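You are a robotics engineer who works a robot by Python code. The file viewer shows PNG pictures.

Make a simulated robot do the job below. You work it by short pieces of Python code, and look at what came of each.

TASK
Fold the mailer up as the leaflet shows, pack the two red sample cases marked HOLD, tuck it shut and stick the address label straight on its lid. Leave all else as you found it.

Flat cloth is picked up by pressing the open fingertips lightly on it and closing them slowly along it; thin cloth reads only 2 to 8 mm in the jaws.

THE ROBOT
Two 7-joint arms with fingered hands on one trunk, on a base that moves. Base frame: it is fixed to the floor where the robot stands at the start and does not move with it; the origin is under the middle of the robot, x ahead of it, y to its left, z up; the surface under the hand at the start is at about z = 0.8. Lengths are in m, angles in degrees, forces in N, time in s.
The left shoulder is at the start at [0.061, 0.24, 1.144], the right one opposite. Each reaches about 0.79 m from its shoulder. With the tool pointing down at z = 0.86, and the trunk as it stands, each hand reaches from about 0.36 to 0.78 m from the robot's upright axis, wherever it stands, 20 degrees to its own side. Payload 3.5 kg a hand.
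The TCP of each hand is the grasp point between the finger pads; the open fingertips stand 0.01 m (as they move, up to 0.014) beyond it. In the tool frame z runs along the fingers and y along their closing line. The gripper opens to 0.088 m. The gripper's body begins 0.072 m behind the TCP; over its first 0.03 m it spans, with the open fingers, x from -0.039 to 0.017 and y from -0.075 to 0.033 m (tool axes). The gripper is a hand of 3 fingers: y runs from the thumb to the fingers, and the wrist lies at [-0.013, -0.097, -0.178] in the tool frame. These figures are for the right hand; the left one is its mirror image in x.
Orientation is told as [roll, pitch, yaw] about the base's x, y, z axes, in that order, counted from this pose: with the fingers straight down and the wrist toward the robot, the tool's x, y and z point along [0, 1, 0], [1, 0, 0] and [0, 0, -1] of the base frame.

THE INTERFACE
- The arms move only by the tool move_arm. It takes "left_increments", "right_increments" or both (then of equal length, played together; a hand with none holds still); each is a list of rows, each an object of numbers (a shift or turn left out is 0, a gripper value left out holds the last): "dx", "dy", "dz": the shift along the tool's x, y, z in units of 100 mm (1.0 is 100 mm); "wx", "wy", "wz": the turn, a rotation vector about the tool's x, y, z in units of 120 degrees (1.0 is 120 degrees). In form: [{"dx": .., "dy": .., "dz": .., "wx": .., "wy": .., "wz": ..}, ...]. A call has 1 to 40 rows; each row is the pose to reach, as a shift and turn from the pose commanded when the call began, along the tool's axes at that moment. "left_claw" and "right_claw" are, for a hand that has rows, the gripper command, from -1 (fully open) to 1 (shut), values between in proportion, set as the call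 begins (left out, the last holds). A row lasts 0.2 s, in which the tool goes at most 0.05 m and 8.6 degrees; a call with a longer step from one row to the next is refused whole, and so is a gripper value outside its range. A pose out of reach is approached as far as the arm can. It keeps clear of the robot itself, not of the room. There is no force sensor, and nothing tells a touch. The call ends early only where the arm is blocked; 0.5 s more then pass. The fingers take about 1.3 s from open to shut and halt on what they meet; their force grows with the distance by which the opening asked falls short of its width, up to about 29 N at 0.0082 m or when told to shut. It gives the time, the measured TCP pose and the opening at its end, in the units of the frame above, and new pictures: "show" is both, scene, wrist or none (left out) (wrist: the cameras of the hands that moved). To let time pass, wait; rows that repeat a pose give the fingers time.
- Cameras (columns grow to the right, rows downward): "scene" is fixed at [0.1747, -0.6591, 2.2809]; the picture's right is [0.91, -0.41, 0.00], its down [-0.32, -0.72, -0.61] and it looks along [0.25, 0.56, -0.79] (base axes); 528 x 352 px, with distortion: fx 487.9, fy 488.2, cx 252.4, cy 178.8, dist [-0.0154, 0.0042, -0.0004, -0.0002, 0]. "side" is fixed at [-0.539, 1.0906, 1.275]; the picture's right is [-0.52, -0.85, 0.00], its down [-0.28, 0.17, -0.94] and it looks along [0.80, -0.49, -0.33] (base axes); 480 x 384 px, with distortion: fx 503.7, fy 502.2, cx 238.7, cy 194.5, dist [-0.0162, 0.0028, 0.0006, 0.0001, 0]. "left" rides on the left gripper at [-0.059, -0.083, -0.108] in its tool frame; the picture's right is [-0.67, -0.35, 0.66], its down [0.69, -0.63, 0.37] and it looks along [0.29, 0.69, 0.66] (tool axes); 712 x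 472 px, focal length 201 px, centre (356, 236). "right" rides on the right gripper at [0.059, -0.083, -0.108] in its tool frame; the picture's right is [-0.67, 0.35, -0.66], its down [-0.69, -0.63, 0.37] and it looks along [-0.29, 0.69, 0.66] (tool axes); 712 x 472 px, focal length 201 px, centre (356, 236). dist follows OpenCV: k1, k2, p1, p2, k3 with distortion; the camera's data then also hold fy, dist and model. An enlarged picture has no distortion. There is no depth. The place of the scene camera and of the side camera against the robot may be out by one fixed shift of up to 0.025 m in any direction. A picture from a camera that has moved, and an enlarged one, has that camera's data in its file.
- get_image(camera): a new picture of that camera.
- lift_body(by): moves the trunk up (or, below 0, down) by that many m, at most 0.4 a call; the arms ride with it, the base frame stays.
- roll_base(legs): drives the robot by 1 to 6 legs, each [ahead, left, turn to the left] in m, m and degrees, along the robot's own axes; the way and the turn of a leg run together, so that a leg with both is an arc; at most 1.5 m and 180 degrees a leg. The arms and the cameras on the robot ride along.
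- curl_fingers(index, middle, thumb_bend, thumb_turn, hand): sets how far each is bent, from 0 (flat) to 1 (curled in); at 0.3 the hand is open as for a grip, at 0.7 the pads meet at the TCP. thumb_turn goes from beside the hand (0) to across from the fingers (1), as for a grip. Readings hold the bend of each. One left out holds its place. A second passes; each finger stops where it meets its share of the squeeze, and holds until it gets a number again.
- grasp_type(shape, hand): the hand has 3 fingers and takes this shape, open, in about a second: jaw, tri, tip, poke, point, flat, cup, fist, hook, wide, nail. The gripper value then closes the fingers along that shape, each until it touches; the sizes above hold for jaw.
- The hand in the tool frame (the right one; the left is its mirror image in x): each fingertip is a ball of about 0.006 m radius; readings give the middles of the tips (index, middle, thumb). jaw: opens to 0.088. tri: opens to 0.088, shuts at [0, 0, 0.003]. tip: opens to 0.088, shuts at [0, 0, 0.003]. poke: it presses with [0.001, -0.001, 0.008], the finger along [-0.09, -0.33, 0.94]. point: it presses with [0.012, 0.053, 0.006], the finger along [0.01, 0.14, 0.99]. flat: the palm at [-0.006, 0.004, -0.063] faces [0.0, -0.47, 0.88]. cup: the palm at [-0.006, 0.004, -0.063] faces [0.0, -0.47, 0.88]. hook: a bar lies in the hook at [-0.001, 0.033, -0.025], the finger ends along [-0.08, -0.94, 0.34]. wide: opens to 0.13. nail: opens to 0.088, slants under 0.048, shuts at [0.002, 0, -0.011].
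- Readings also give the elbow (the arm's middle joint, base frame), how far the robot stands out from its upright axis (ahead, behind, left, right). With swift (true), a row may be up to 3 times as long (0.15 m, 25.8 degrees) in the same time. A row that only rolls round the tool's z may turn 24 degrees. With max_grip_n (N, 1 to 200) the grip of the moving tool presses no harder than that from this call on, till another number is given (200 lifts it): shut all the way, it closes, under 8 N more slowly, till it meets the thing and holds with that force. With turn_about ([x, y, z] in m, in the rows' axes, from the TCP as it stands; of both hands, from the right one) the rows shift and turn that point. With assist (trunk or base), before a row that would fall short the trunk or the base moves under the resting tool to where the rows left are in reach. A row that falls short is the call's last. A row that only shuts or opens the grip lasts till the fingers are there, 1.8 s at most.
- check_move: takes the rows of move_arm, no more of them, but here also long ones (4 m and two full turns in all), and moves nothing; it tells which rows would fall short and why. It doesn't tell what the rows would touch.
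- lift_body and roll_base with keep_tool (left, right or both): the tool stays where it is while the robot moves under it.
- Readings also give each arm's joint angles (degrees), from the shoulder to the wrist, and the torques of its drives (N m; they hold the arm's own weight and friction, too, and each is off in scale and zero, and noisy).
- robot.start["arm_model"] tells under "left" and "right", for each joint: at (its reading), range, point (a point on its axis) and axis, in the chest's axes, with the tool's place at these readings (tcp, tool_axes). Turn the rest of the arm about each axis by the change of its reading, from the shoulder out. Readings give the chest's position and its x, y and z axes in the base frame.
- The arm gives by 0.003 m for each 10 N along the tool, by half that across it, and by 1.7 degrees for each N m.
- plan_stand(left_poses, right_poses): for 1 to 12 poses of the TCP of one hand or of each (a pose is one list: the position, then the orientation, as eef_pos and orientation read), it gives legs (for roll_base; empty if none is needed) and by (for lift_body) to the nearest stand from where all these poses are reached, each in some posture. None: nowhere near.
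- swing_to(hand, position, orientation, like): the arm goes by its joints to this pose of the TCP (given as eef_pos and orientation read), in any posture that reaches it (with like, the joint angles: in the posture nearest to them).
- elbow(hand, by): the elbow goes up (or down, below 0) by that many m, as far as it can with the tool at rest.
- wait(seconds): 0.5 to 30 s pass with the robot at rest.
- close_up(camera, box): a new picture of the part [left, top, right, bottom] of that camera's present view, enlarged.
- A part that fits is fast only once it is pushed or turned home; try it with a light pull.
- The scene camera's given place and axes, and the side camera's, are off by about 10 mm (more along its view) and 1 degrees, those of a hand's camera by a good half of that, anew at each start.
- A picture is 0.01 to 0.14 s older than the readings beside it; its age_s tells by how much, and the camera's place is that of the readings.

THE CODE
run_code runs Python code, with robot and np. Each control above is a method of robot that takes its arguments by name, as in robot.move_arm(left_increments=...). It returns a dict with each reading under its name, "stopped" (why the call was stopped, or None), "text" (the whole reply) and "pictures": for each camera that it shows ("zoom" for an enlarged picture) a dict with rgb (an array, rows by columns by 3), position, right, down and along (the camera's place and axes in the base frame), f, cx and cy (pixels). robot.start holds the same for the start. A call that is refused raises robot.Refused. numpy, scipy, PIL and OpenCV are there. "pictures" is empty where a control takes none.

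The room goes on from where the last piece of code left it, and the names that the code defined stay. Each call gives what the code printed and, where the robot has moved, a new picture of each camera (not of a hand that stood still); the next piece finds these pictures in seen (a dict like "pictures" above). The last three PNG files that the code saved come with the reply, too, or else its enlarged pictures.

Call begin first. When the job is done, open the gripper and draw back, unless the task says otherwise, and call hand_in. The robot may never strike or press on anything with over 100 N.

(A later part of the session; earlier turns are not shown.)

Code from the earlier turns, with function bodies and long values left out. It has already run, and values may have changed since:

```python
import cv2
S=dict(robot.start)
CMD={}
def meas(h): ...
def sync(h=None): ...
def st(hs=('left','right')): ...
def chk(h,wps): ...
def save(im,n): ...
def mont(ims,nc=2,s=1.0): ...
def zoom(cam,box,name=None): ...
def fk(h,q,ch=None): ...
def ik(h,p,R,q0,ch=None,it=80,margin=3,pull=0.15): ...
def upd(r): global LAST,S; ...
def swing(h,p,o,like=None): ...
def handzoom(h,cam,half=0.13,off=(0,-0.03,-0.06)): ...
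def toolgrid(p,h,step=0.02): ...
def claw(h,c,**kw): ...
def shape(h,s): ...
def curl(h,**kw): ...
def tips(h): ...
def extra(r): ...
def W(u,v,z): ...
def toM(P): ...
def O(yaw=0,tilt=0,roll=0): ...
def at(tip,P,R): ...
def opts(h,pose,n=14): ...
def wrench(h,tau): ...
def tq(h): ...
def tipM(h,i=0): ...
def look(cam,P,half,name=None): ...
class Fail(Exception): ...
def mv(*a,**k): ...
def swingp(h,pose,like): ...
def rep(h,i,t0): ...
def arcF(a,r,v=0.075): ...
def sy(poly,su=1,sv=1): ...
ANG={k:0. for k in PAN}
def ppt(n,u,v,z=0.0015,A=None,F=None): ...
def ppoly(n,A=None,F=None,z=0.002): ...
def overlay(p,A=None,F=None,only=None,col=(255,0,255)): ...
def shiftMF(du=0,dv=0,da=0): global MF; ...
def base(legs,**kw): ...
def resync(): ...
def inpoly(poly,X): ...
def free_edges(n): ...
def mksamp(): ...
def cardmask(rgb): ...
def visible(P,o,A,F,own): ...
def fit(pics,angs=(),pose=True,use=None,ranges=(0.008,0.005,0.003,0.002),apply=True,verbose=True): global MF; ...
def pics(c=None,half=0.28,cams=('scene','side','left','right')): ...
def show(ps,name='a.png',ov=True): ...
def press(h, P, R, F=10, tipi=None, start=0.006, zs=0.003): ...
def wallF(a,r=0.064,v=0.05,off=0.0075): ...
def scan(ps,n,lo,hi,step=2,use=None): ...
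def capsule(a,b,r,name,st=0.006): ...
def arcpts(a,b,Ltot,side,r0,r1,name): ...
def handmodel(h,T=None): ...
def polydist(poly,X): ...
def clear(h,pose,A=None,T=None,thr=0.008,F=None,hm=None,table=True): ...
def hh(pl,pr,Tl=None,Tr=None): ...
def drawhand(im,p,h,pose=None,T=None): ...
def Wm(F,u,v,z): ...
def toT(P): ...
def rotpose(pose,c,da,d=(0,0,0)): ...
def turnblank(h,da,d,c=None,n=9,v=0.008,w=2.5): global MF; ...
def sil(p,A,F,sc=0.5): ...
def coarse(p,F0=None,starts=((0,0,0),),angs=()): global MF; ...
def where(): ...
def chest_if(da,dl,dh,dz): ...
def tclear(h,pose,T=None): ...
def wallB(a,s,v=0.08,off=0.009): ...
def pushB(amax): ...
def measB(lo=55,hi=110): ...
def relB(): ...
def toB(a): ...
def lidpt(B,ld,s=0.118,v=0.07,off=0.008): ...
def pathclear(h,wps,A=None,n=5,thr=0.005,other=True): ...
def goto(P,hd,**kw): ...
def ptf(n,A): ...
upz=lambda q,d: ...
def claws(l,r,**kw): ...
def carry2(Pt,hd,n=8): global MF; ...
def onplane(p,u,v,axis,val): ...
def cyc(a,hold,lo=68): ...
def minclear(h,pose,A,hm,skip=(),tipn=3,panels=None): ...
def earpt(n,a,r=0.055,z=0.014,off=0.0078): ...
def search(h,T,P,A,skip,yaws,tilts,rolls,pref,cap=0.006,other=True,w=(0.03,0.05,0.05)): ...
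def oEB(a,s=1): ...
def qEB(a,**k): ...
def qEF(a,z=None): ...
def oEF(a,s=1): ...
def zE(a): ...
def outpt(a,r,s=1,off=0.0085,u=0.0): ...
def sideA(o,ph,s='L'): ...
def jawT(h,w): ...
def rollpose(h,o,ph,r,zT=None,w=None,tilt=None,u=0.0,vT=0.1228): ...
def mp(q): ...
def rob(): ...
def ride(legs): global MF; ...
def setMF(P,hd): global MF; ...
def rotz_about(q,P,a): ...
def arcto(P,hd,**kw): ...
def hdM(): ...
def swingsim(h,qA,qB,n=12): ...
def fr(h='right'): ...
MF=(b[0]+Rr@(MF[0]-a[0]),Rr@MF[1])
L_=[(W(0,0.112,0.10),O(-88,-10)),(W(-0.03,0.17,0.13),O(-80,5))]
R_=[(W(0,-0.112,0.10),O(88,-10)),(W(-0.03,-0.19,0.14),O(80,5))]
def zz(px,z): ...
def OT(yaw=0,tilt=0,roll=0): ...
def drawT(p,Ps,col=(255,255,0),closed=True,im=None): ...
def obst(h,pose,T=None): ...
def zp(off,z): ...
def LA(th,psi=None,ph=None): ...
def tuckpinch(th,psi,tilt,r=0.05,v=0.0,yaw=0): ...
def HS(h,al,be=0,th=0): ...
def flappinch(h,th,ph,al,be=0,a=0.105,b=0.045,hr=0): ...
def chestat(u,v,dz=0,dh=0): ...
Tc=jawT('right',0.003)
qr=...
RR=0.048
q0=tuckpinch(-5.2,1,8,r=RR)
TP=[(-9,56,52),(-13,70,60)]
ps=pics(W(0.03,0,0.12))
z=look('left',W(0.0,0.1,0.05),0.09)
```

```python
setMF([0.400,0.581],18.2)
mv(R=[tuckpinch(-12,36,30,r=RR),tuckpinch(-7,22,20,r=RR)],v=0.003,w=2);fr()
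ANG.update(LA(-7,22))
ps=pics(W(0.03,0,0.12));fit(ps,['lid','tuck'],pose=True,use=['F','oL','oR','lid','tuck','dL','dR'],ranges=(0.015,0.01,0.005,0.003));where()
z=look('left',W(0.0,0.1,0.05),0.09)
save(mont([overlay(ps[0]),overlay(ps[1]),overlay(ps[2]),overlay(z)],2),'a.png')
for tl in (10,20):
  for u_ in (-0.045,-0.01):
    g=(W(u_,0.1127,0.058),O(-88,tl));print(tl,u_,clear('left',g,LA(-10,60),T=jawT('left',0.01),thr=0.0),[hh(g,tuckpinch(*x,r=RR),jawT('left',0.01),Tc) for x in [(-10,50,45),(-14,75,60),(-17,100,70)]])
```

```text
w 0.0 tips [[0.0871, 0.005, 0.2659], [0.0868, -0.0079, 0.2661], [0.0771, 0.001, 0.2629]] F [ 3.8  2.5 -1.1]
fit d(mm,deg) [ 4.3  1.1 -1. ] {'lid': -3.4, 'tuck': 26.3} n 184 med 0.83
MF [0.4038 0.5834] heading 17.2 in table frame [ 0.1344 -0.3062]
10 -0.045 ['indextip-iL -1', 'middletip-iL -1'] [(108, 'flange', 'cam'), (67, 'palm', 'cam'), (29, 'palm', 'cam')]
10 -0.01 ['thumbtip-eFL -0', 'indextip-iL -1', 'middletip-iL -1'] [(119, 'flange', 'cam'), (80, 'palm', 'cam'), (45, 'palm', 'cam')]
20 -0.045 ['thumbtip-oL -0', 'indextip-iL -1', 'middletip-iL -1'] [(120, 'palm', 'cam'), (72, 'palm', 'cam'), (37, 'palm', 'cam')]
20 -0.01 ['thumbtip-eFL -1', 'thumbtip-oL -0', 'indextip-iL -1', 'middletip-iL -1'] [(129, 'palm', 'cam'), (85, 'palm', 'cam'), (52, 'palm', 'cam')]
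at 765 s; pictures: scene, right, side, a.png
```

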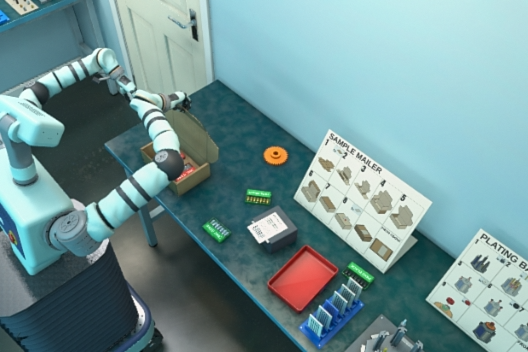

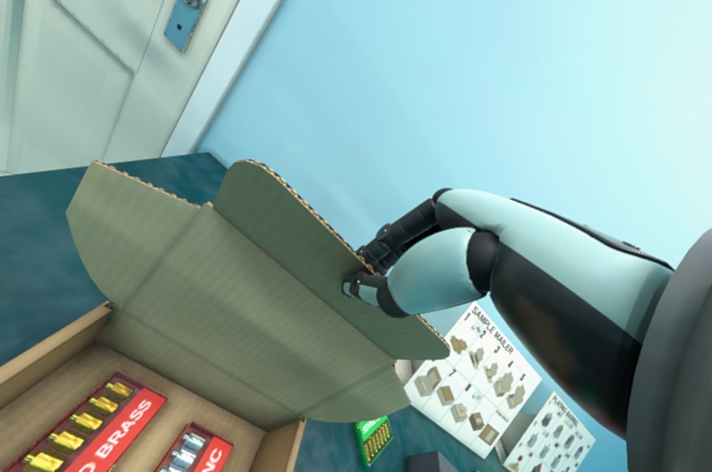

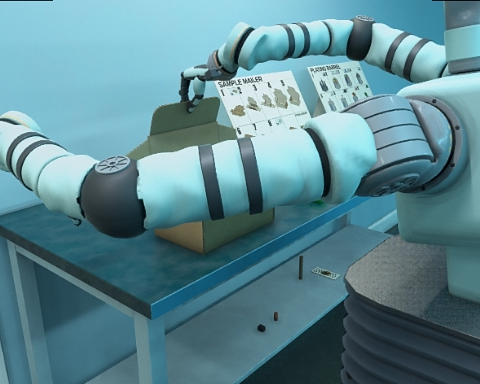

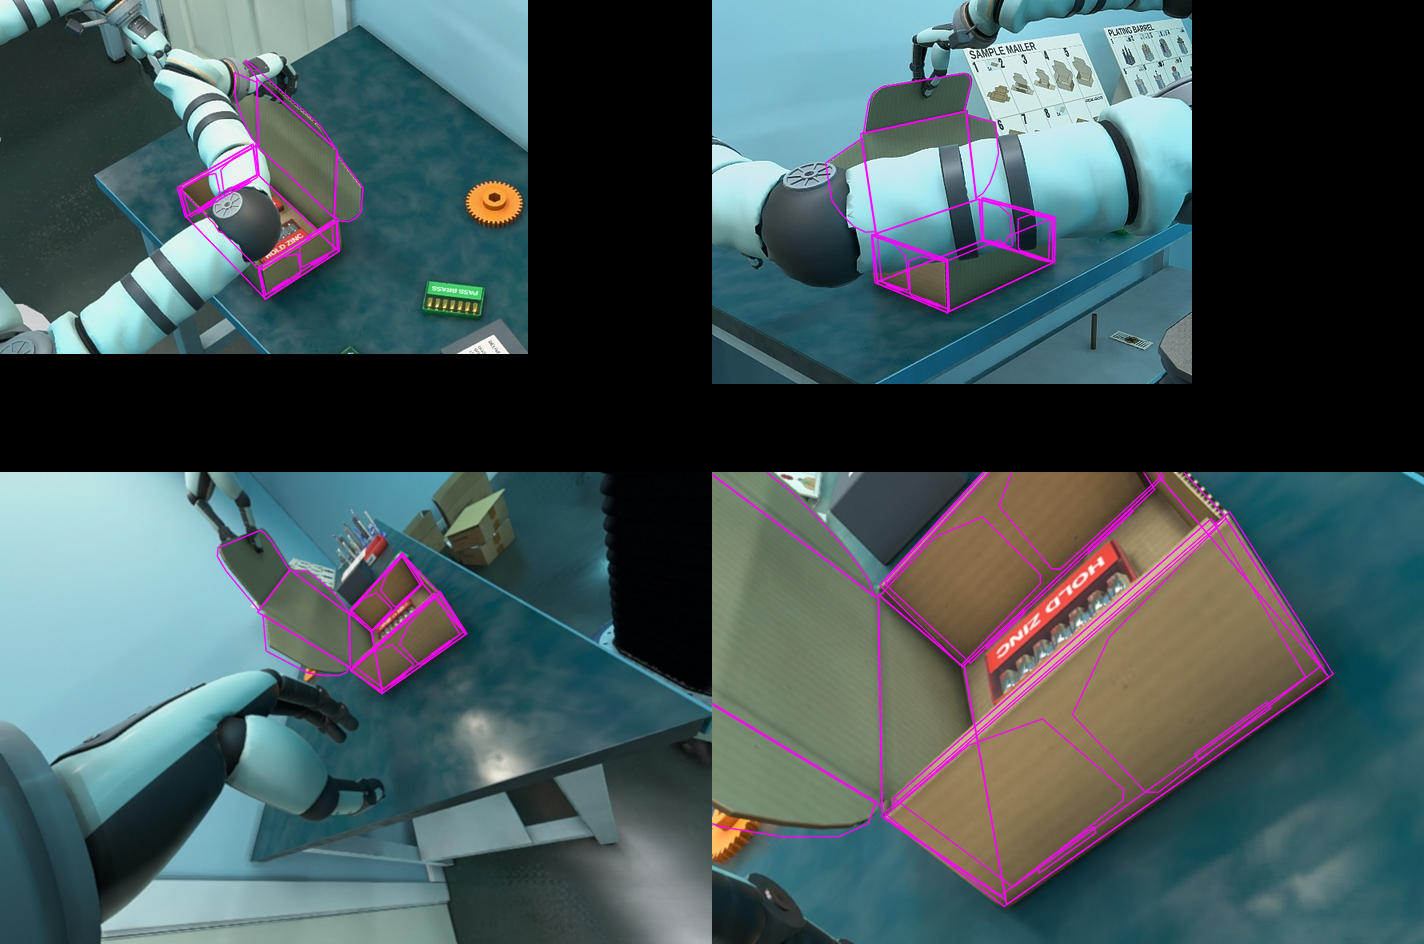

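```python
g=(W(-0.025,0.1127,0.056),O(-86,14));ga=(W(-0.025,0.12,0.105),O(-86,14))
chk('left',[ga,g]);pathclear('left',[ga,g],thr=0.004)
mv(L=[ga,g],v=0.02);print(claw('left',1.0,max_grip_n=25));upd(robot.wait(seconds=0.5));print(np.round(toM(tips('left')),4))
mv(L=upz(CMD['left'],-0.001),v=0.003)
TP=[(-6,40,38),(-10,60,52),(-13,80,62)]
mv(R=[tuckpinch(*x,r=RR) for x in TP],v=0.005,w=3);fr()
ANG.update(LA(-12,76))
ps=pics(W(0.03,0,0.12));fit(ps,['lid','tuck'],pose=False,use=['lid','tuck','dL','dR'],ranges=(0.015,0.01,0.005,0.003));where();show(ps)
```

```text
every row is in reach
left fingertips at the last pose, as now bent (base frame): [[0.352, 0.656, 0.862], [0.366, 0.662, 0.861], [0.338, 0.705, 0.849]]
 seg 0 [] (140, 'flange', 'cam')
 seg 1 [] (145, 'flange', 'cam')
0.0049
[[-0.0301  0.1045  0.058 ]
 [-0.0127  0.1038  0.0571]
 [-0.0251  0.1198  0.0549]]
w 0.0 tips [[0.0682, 0.0043, 0.2424], [0.0679, -0.0124, 0.2422], [0.0631, -0.0005, 0.2344]] F [  0.3  -2.6 -10.9]
fit d(mm,deg) [0. 0. 0.] {'lid': -7.6, 'tuck': 73.5} n 99 med 0.69
MF [0.4038 0.5834] heading 17.2 in table frame [ 0.1344 -0.3062]
at 775 s; pictures: scene, right, left, side, a.png
```

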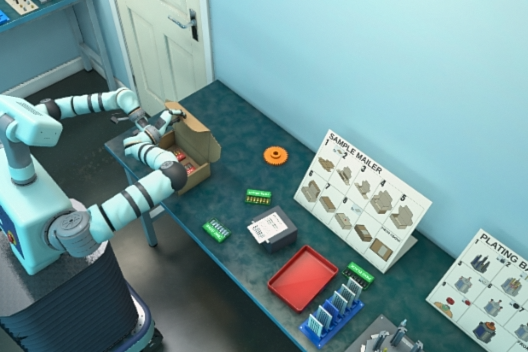

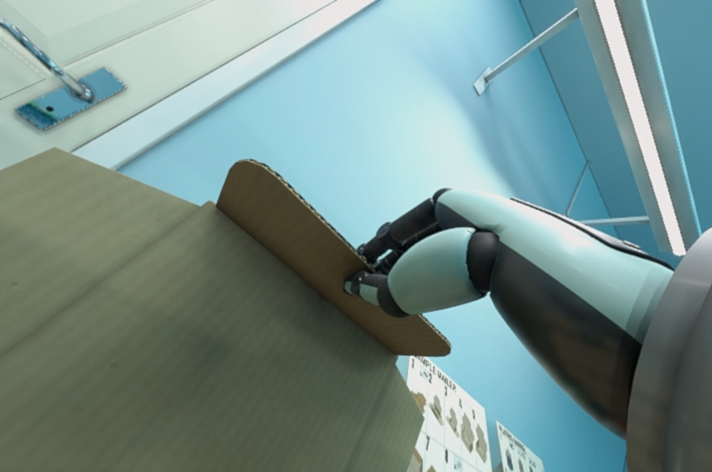

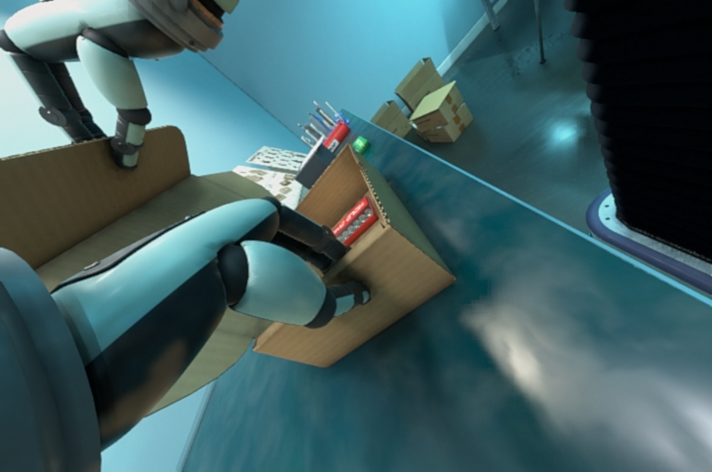

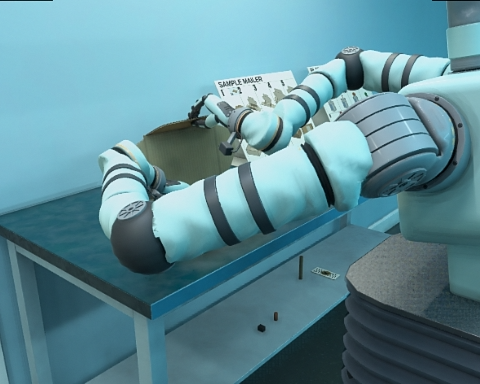

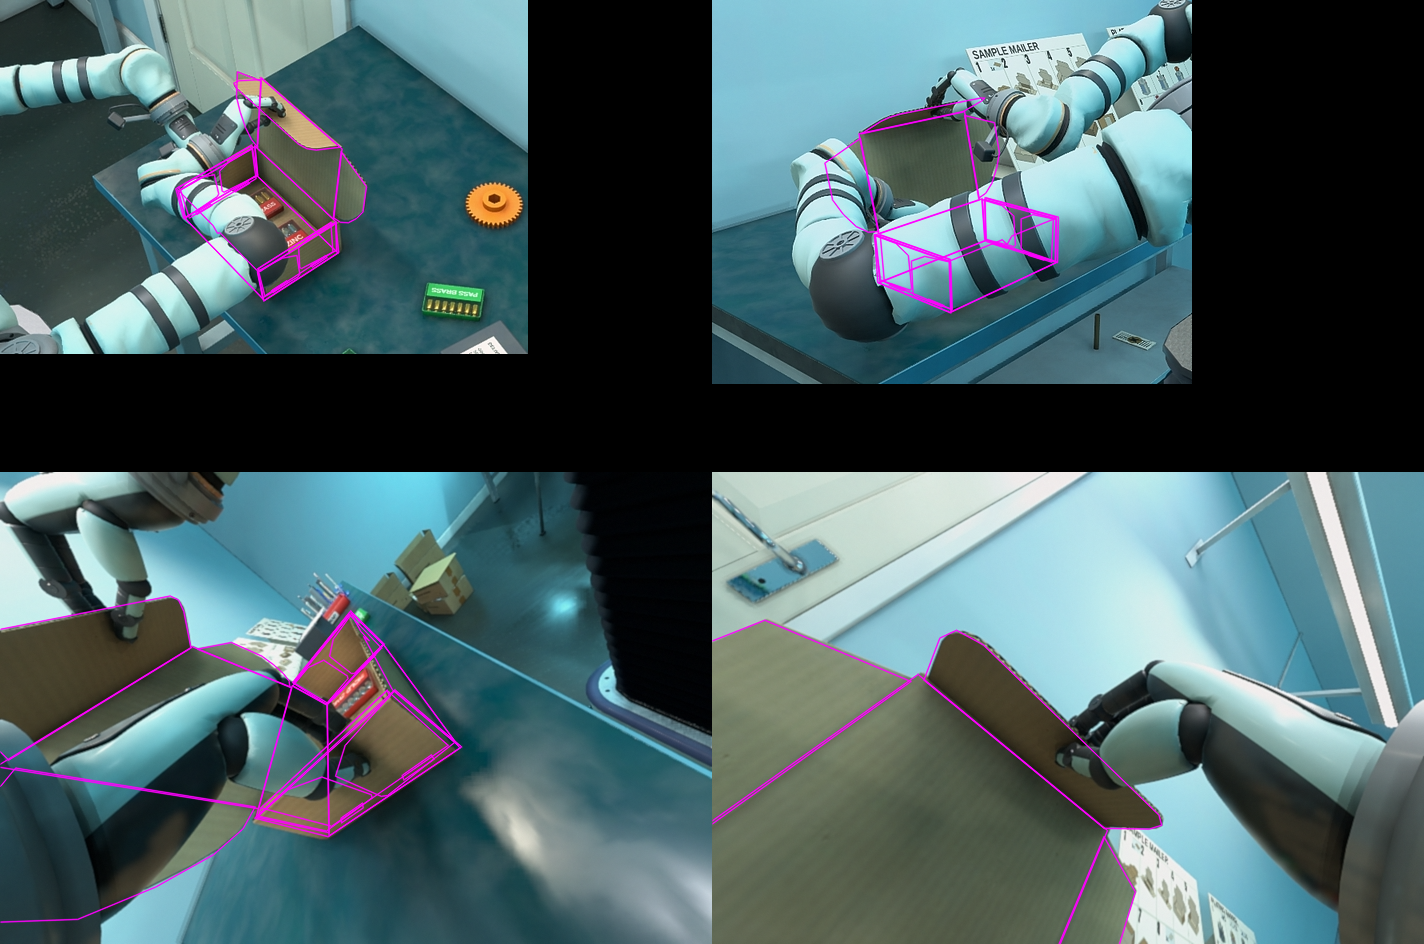

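```python
TP=[(-15,92,68),(-16,103,73)]
print([hh(meas('left'),tuckpinch(*x,r=RR)) for x in TP]);chk('right',[tuckpinch(*x,r=RR) for x in TP])
mv(R=[tuckpinch(*x,r=RR) for x in TP],v=0.005,w=3);fr()
ANG.update(LA(-15,98))
ps=pics(W(0.03,0,0.12));fit(ps,['lid','tuck'],pose=False,use=['lid','tuck','dL','dR'],ranges=(0.015,0.01,0.005,0.003));show(ps,'b.png')
mv(R=[tuckpinch(*x,r=RR) for x in [(-11,80,62),(-5,58,50)]],v=0.005,w=3);fr()
print(claw('right',-0.2));upd(robot.wait(seconds=0.7));print(S['right_grip_width'])
ANG.update(LA(-5,56))
ps=pics(W(0.03,0,0.12));fit(ps,['lid','tuck'],pose=True,use=['F','oL','oR','lid','tuck','dL','dR'],ranges=(0.015,0.01,0.005,0.003));where();show(ps)
```

```text
[(49, 'palm', 'cam'), (33, 'palm', 'cam')]
every row is in reach
right fingertips at the last pose, as now bent (base frame): [[0.472, 0.609, 1.02], [0.477, 0.593, 1.021], [0.47, 0.603, 1.012]]
w 0.0 tips [[0.068, 0.0056, 0.2255], [0.0683, -0.0104, 0.226], [0.0648, 0.0005, 0.2167]] F [-6.7 -5.8 -8.8]
fit d(mm,deg) [0. 0. 0.] {'lid': -11.3, 'tuck': 97.5} n 121 med 0.72
w 0.0 tips [[0.0558, 0.0032, 0.2473], [0.0553, -0.012, 0.2485], [0.049, -0.0018, 0.2433]] F [-4.6 -4.8 -1.5]
0.0519
0.0519
fit d(mm,deg) [ 5.1 -0.8  0.1] {'lid': -1.4, 'tuck': 58.4} n 167 med 0.42
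MF [0.4089 0.5841] heading 17.4 in table frame [ 0.1395 -0.3071]
at 781 s; pictures: scene, right, side, b.png, a.png
```

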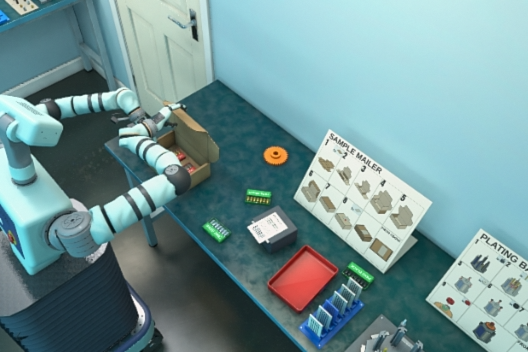

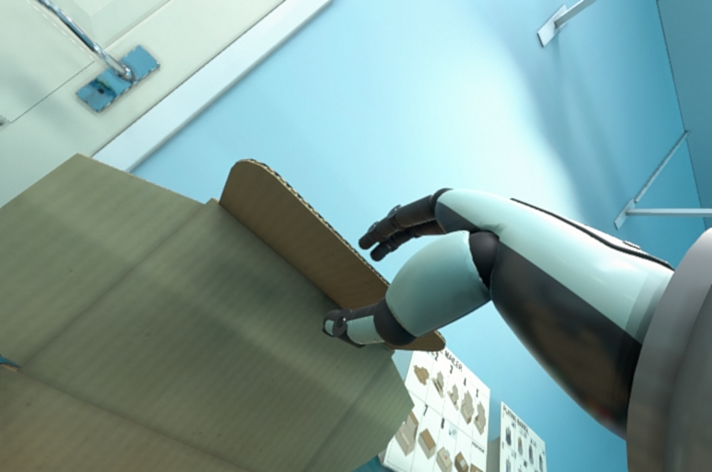

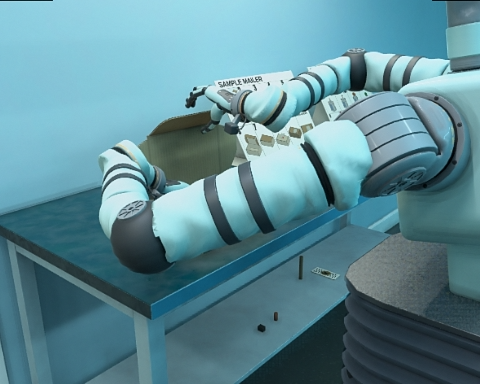

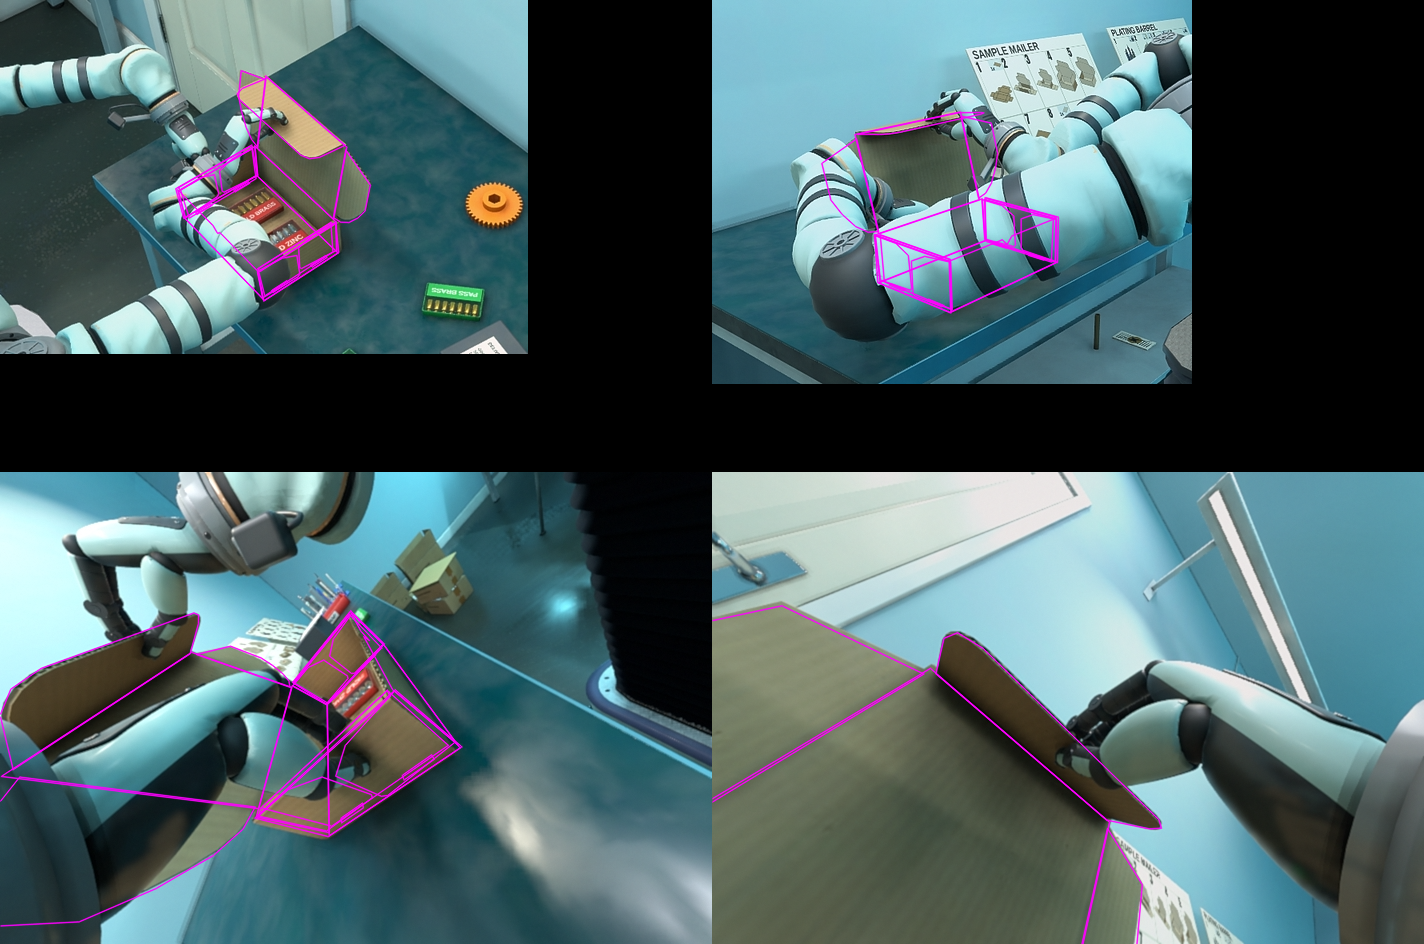

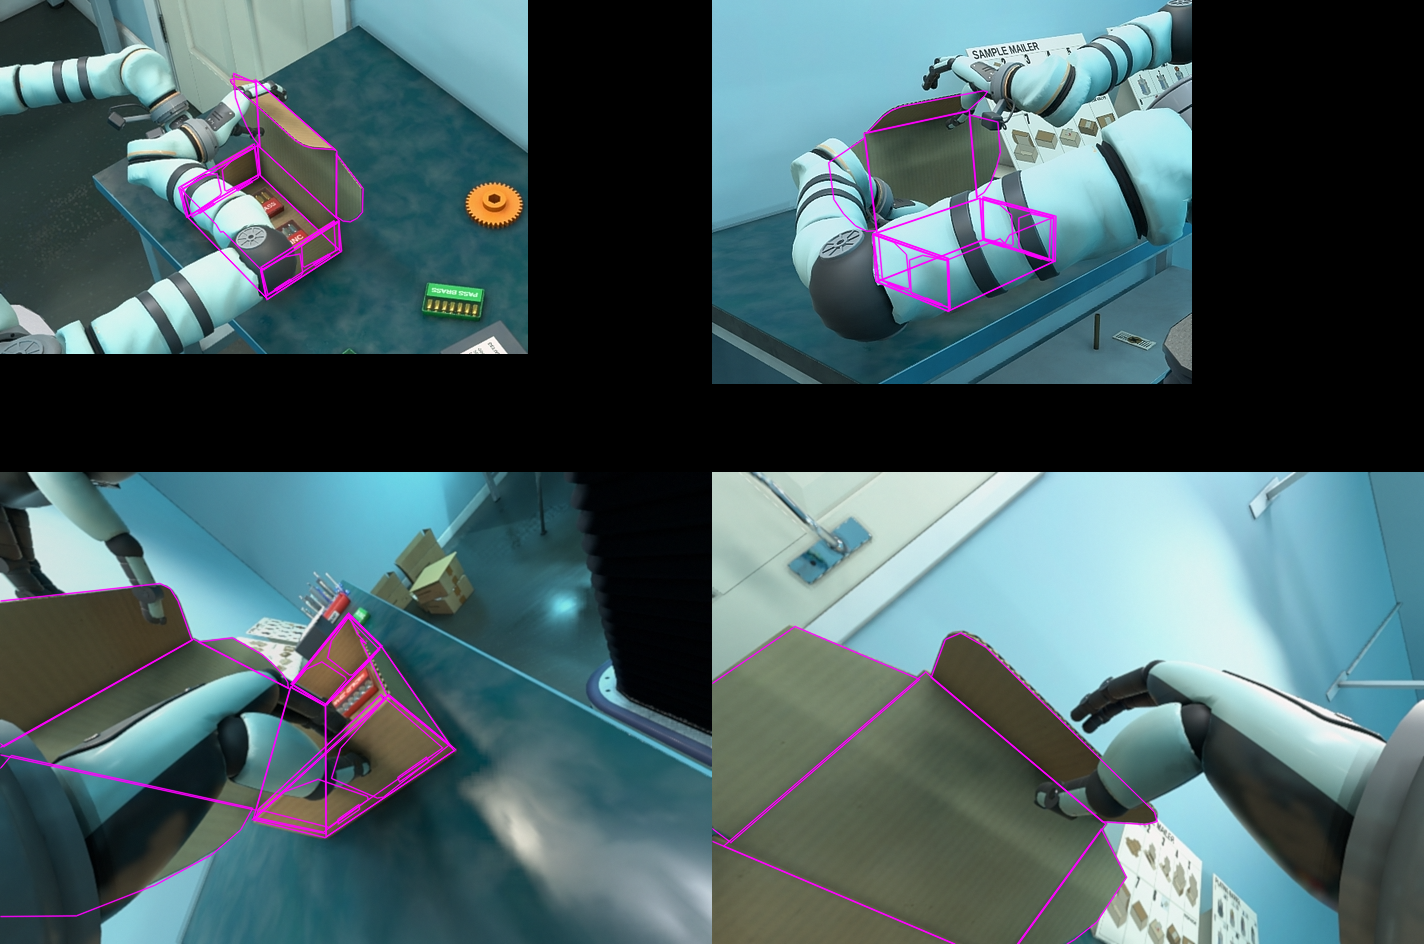

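```python
print(claw('left',1-0.04/0.044));upd(robot.wait(seconds=0.4));print(S['left_grip_width']);assert S['left_grip_width']>0.03
sync()
qr=CMD['right'];R_=[(qr[0]-qr[1][:,2]*0.06,qr[1]),(W(-0.03,-0.15,0.27),O(5,40)),(W(0.0,-0.30,0.26),O(5,35))]
L_=[(W(-0.03,0.125,0.11),O(-86,14)),(W(-0.03,0.24,0.15),O(-80,14)),(W(0.0,0.32,0.19),O(-70,14))]
chk('left',L_);chk('right',R_);pathclear('left',L_);pathclear('right',R_)
mv(L=L_,R=R_,v=0.025)
arcto(W(-0.62,0.0,0),hdM());st()
QF1=[90,64,-93,88,-47,-35,-110]
tg={}
for h,s in (('left',1),('right',-1)):
    q=(W(0.0,s*0.30,0.21),HS(h,35));a,e,m,pts=ik(h,q[0],q[1],QF1,pull=0.03);tg[h]=(q,a);print(h,np.round(a),round(e,4),round(m));swingsim(h,S[h+'_joint angles'],a)
```

```text
0.0398
Traceback (most recent call last):
  File "code153", line 1, in <module>
    print(claw('left',1-0.04/0.044));upd(robot.wait(seconds=0.4));print(S['left_grip_width']);assert S['left_grip_width']>0.03
                                         ~~~~~~~~~~^^^^^^^^^^^^^
Refused: 0.4 is not a number from 0.5 to 30
at 783 s; pictures: scene, left, side
```

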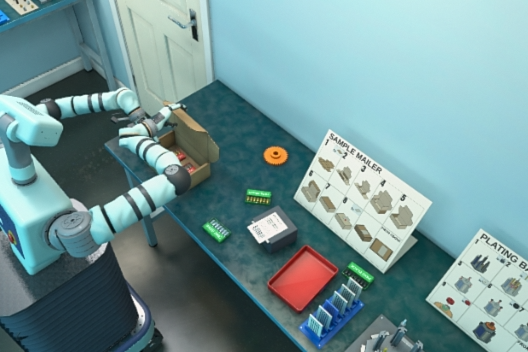

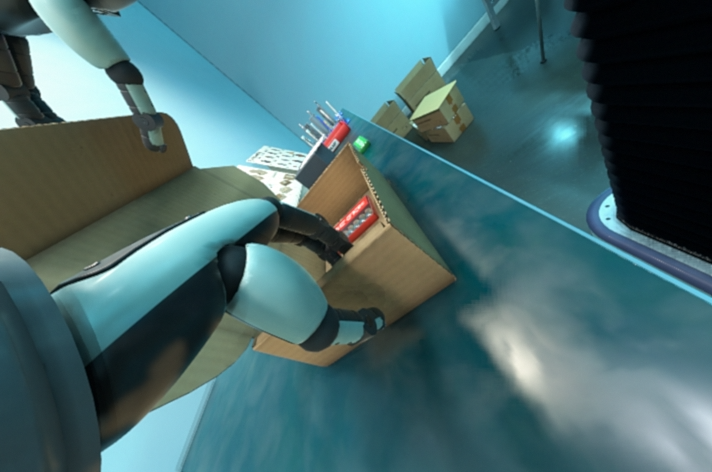

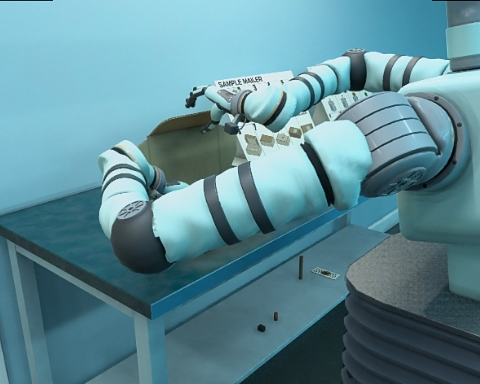

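```python
sync()
qr=CMD['right'];R_=[(qr[0]-qr[1][:,2]*0.06,qr[1]),(W(-0.03,-0.15,0.27),O(5,40)),(W(0.0,-0.30,0.26),O(5,35))]
L_=[(W(-0.03,0.125,0.11),O(-86,14)),(W(-0.03,0.24,0.15),O(-80,14)),(W(0.0,0.32,0.19),O(-70,14))]
a=chk('left',L_);b=chk('right',R_);pathclear('left',L_);pathclear('right',R_)
assert all('every row is in reach' in x['text'] for x in (a,b))
mv(L=L_,R=R_,v=0.025)
arcto(W(-0.62,0.0,0),hdM());st()
QF1=[90,64,-93,88,-47,-35,-110]
tg={}
for h,s in (('left',1),('right',-1)):
    q=(W(0.0,s*0.30,0.21),HS(h,35));a,e,m,pts=ik(h,q[0],q[1],QF1,pull=0.03);tg[h]=(q,a);print(h,np.round(a),round(e,4),round(m));swingsim(h,S[h+'_joint angles'],a)
```

```text
every row is in reach
left fingertips at the last pose, as now bent (base frame): [[0.326, 0.866, 0.993], [0.337, 0.874, 0.993], [0.299, 0.91, 0.981]]
every row is in reach
right fingertips at the last pose, as now bent (base frame): [[0.522, 0.313, 1.077], [0.528, 0.299, 1.077], [0.475, 0.288, 1.04]]
 seg 0 [] (78, 'palm', 'cam')
 seg 1 [] (87, 'palm', 'cam')
 seg 2 [] (156, 'index', 'cam')
 seg 0 [] (122, 'palm', 'cam')
 seg 1 [] (169, 'middle', 'thumbtip')
 seg 2 [] (285, 'middle', 'thumbtip')
[[-0.056  0.033 -1.238]]
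robot [-0.1866, 0.397, 17.1] in M [-0.6242 -0.0009  0.    ]
T [-0.485 -0.297  0.   ]
left p [0.2627 0.8946 0.9886] o [0.1, -14.0, -54.4] w 0.0397 err(mm) [0. 0. 0.] rot [0. 0. 0.] q [62.4, 73.1, -33.3, 70.8, -83.1, 93.0, 88.9]
right p [0.432  0.2986 1.0599] o [-0.2, -34.6, 21.2] w 0.0519 err(mm) [0. 0. 0.] rot [0. 0. 0.] q [87.9, 97.9, -72.9, 130.8, 43.6, -56.3, 100.1]
left [  77.   88.  -90.  106.  -49.  -40. -106.] 0.0 38
[([-0.05, 0.34, 0.19], 120), ([-0.02, 0.34, 0.18], 120), ([0.01, 0.34, 0.18], 120), ([0.03, 0.33, 0.18], 120), ([0.05, 0.33, 0.19], 120), ([0.06, 0.32, 0.2], 120), ([0.06, 0.31, 0.21], 120), ([0.05, 0.31, 0.22], 120), ([0.04, 0.3, 0.22], 120), ([0.03, 0.3, 0.22], 120), ([0.02, 0.3, 0.22], 120), ([0.0, 0.3, 0.21], 120)]
right [  77.   87.  -90.  105.  -49.  -39. -106.] 0.0 39
[([-0.07, -0.28, 0.26], 120), ([-0.05, -0.3, 0.26], 120), ([-0.04, -0.32, 0.26], 120), ([-0.02, -0.34, 0.27], 120), ([-0.01, -0.35, 0.28], 120), ([-0.0, -0.36, 0.28], 120), ([0.0, -0.36, 0.29], 120), ([0.01, -0.35, 0.29], 120), ([0.01, -0.34, 0.28], 120), ([0.01, -0.32, 0.27], 120), ([0.0, -0.31, 0.24], 120), ([0.0, -0.3, 0.21], 120)]
at 789 s; pictures: scene, right, left, side
```

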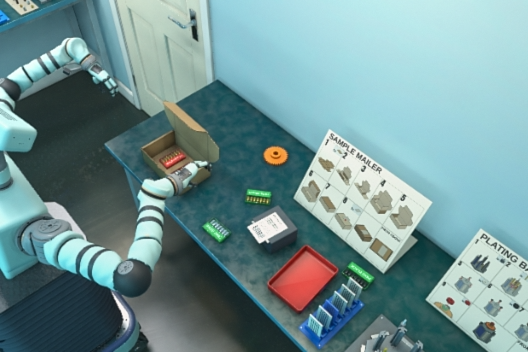

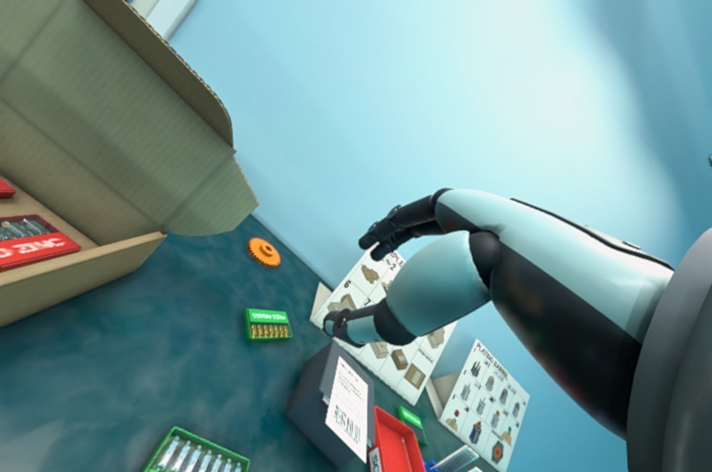

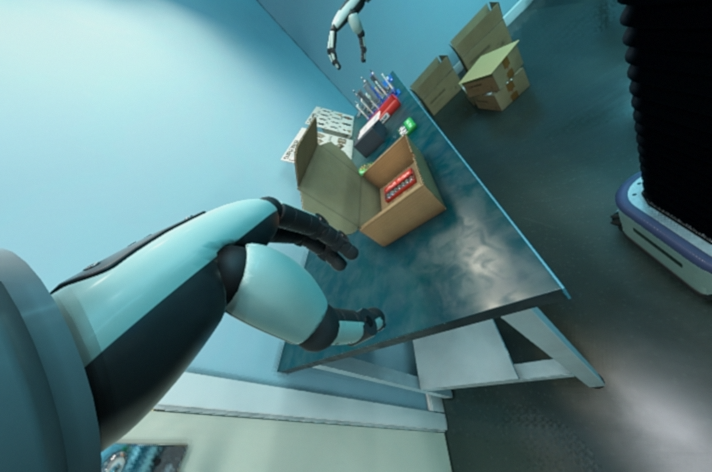

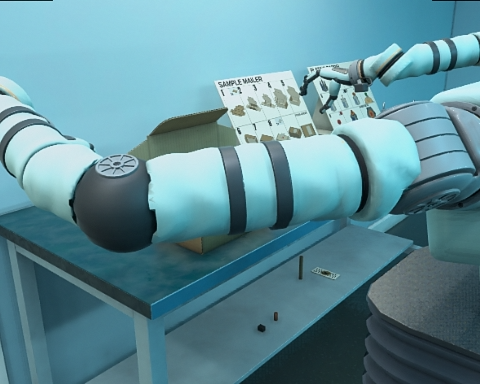

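```python
for h in ('left','right'): swingp(h,*tg[h])
sync();claws(1-0.036/0.044,1-0.036/0.044);print(S['left_grip_width'],S['right_grip_width'])
ps=pics(W(0.03,0,0.12));fit(ps,['lid','tuck','dL','dR'],ranges=(0.01,0.005,0.003),use=['F','oL','oR','lid','tuck','dL','dR']);where();show(ps)
SEQ=[(-5,0,15),(-2,20,30),(0,45,44),(1,70,57),(2,93,68),(20,93,68),(40,93,68)]
for h in ('left','right'):
    wp=[flappinch(h,*x) for x in SEQ];pre=(wp[0][0]-wp[0][1][:,2]*0.05,wp[0][1])
    chk(h,[pre]+wp)
    q=S[h+'_joint angles']
    for x in wp: q,e,m,pts=ik(h,x[0],x[1],q,pull=0.01);print(np.round(q),round(m),np.round(toM(pts[3]),2))
```

```text
plan [  76.   88.  -89.  106.  -49.  -39. -106.] 0.0 38
got  [74.9, 89.0, -87.2, 107.2, -47.4, -38.5, -108.7]
plan [  77.   88.  -90.  106.  -48.  -39. -107.] 0.0 38
got  [80.3, 90.6, -91.8, 108.6, -46.5, -39.0, -107.8]
0.0331 0.0337
fit d(mm,deg) [ 0.3 -1.   0. ] {'lid': -0.9, 'tuck': 57.3, 'dL': 2.2, 'dR': -2.0} n 226 med 0.72
MF [0.4095 0.5833] heading 17.4 in table frame [ 0.1398 -0.3081]
every row is in reach
left fingertips at the last pose, as now bent (base frame): [[0.361, 0.696, 0.931], [0.361, 0.697, 0.917], [0.356, 0.649, 0.926]]
[ 81.  60. -86.  76. -93. -26. -72.] 61 [-0.29  0.42  0.27]
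[  79.   63.  -83.   94.  -31.  -38. -129.] 43 [-0.3   0.44  0.27]
[  80.   61.  -85.  105.   -5.  -67. -137.] 35 [-0.29  0.42  0.27]
[  78.   52.  -80.  107.   10.  -93. -138.] 34 [-0.28  0.39  0.24]
[  75.   41.  -74.  103.   19. -113. -136.] 36 [-0.26  0.35  0.21]
[  71.   41.  -74.  108.   17. -118. -134.] 36 [-0.27  0.36  0.19]
[  66.   40.  -76.  109.   14. -122. -130.] 35 [-0.28  0.36  0.16]
every row is in reach
right fingertips at the last pose, as now bent (base frame): [[0.435, 0.462, 0.93], [0.435, 0.462, 0.915], [0.403, 0.5, 0.925]]
[ 84.  59. -89.  75. -91. -28. -71.] 58 [-0.29 -0.42  0.28]
[  81.   63.  -86.   94.  -32.  -39. -126.] 46 [-0.3  -0.43  0.28]
[  81.   60.  -86.  104.   -5.  -66. -137.] 35 [-0.29 -0.42  0.27]
[  79.   52.  -81.  107.   10.  -92. -138.] 34 [-0.28 -0.39  0.24]
[  76.   41.  -74.  103.   19. -112. -136.] 36 [-0.26 -0.35  0.21]
[  71.   41.  -74.  107.   17. -118. -134.] 37 [-0.27 -0.35  0.19]
[  67.   40.  -76.  109.   14. -121. -130.] 35 [-0.29 -0.36  0.17]
at 797 s; pictures: scene, right, left, side, a.png
```

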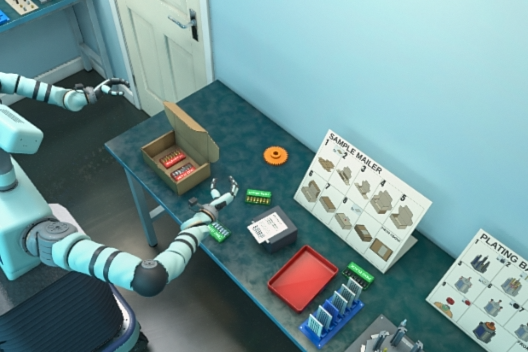

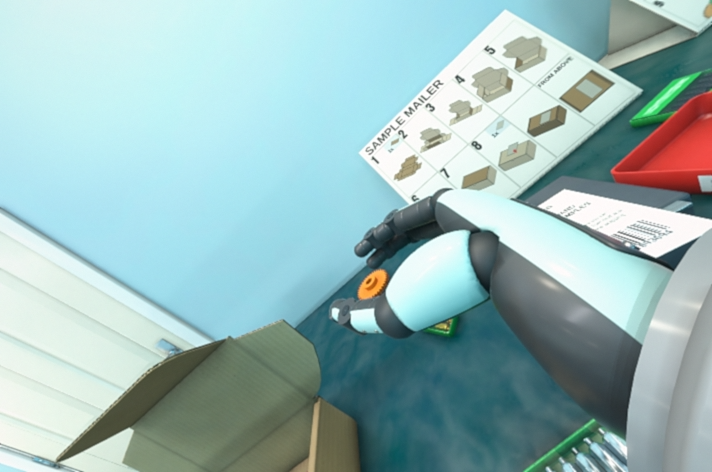

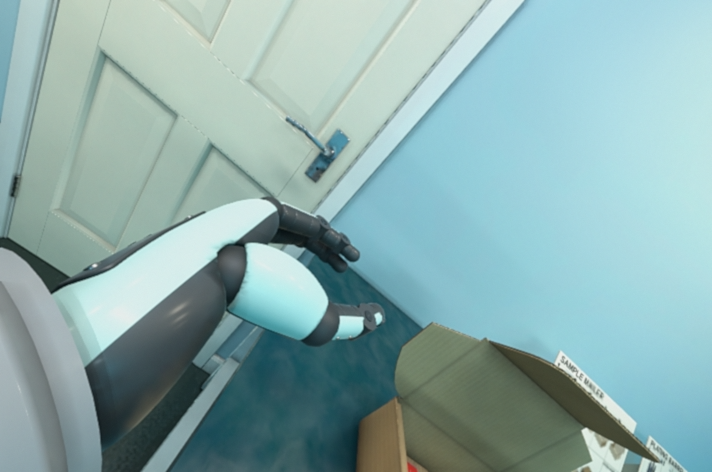

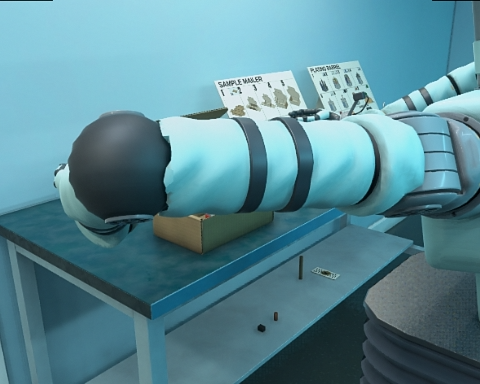

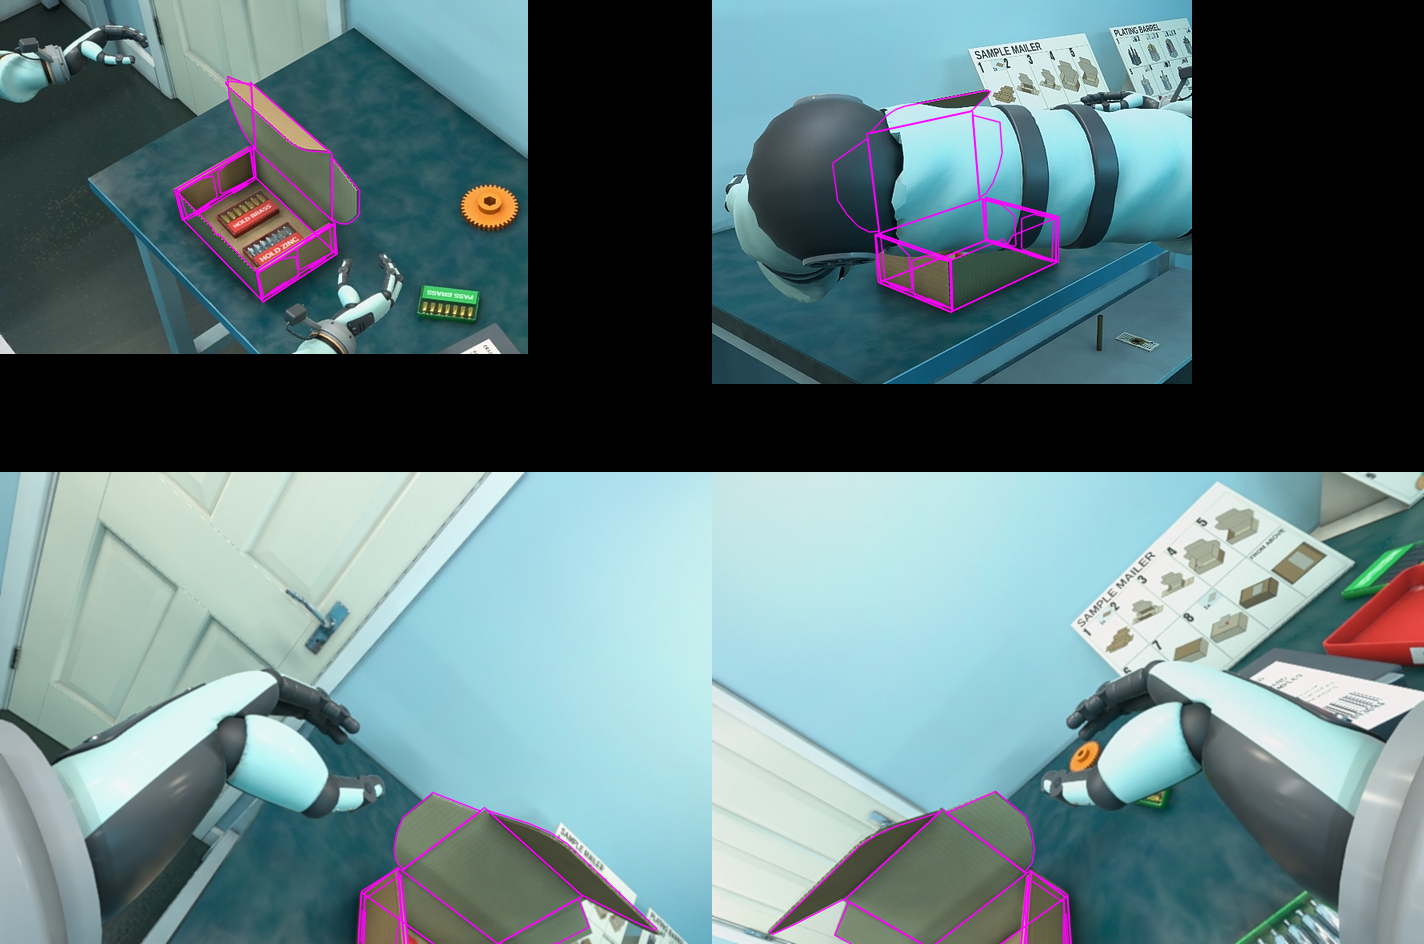

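```python
zl=zoom('right',[450,40,650,173]);save(cv2.resize(zl['rgb'],None,fx=1.6,fy=1.6,interpolation=cv2.INTER_CUBIC),'leaf.png')
ANG.update(dL=0.5,dR=-0.5)
AA,BB=0.102,0.046
def fp(h,th,ph,al,dv=0,**k):
    q=flappinch(h,th,ph,al,a=AA,b=BB,**k);s=1 if h=='left' else -1;return (q[0]-MF[1][:,1]*s*dv,q[1])
g={h:fp(h,-4.9,0,14) for h in ('left','right')};pre={h:(g[h][0]+MF[1][:,1]*s*0.045,g[h][1]) for h,s in (('left',1),('right',-1))}
for h in g: pathclear(h,[pre[h],g[h]],thr=0.004)
mv(L=pre['left'],R=pre['right'],v=0.025);mv(L=g['left'],R=g['right'],v=0.012)
ps=pics(W(0.03,0,0.12));fit(ps,['lid','dL','dR'],ranges=(0.006,0.003),use=['F','oL','oR','lid','tuck','dL','dR']);where();show(ps)
print(np.round(toM(tips('left')),4),np.round(toM(tips('right')),4),toM(ppt('dL',0.146+AA,0.104+BB)),toM(ppt('dR',0.146+AA,-0.104-BB)))
```

```text
seg 0 [] (468, 'thumbtip', 'thumbtip')
 seg 1 [] (424, 'thumbtip', 'thumbtip')
 seg 0 [] (469, 'thumbtip', 'thumbtip')
 seg 1 [] (425, 'thumbtip', 'thumbtip')
fit d(mm,deg) [ 0.2 -0.4 -0.2] {'lid': -0.8, 'dL': 1.6, 'dR': -2.0} n 236 med 0.76
MF [0.4098 0.5829] heading 17.2 in table frame [ 0.14   -0.3085]
[[0.1102 0.1527 0.1804]
 [0.1107 0.1535 0.1667]
 [0.0643 0.1424 0.1757]] [[ 0.1137 -0.1516  0.1787]
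 [ 0.1133 -0.1521  0.1639]
 [ 0.0657 -0.1413  0.175 ]] [0.0867 0.15   0.1755] [ 0.0896 -0.15    0.1753]
at 800 s; pictures: scene, right, left, side, leaf.png, a.png
```

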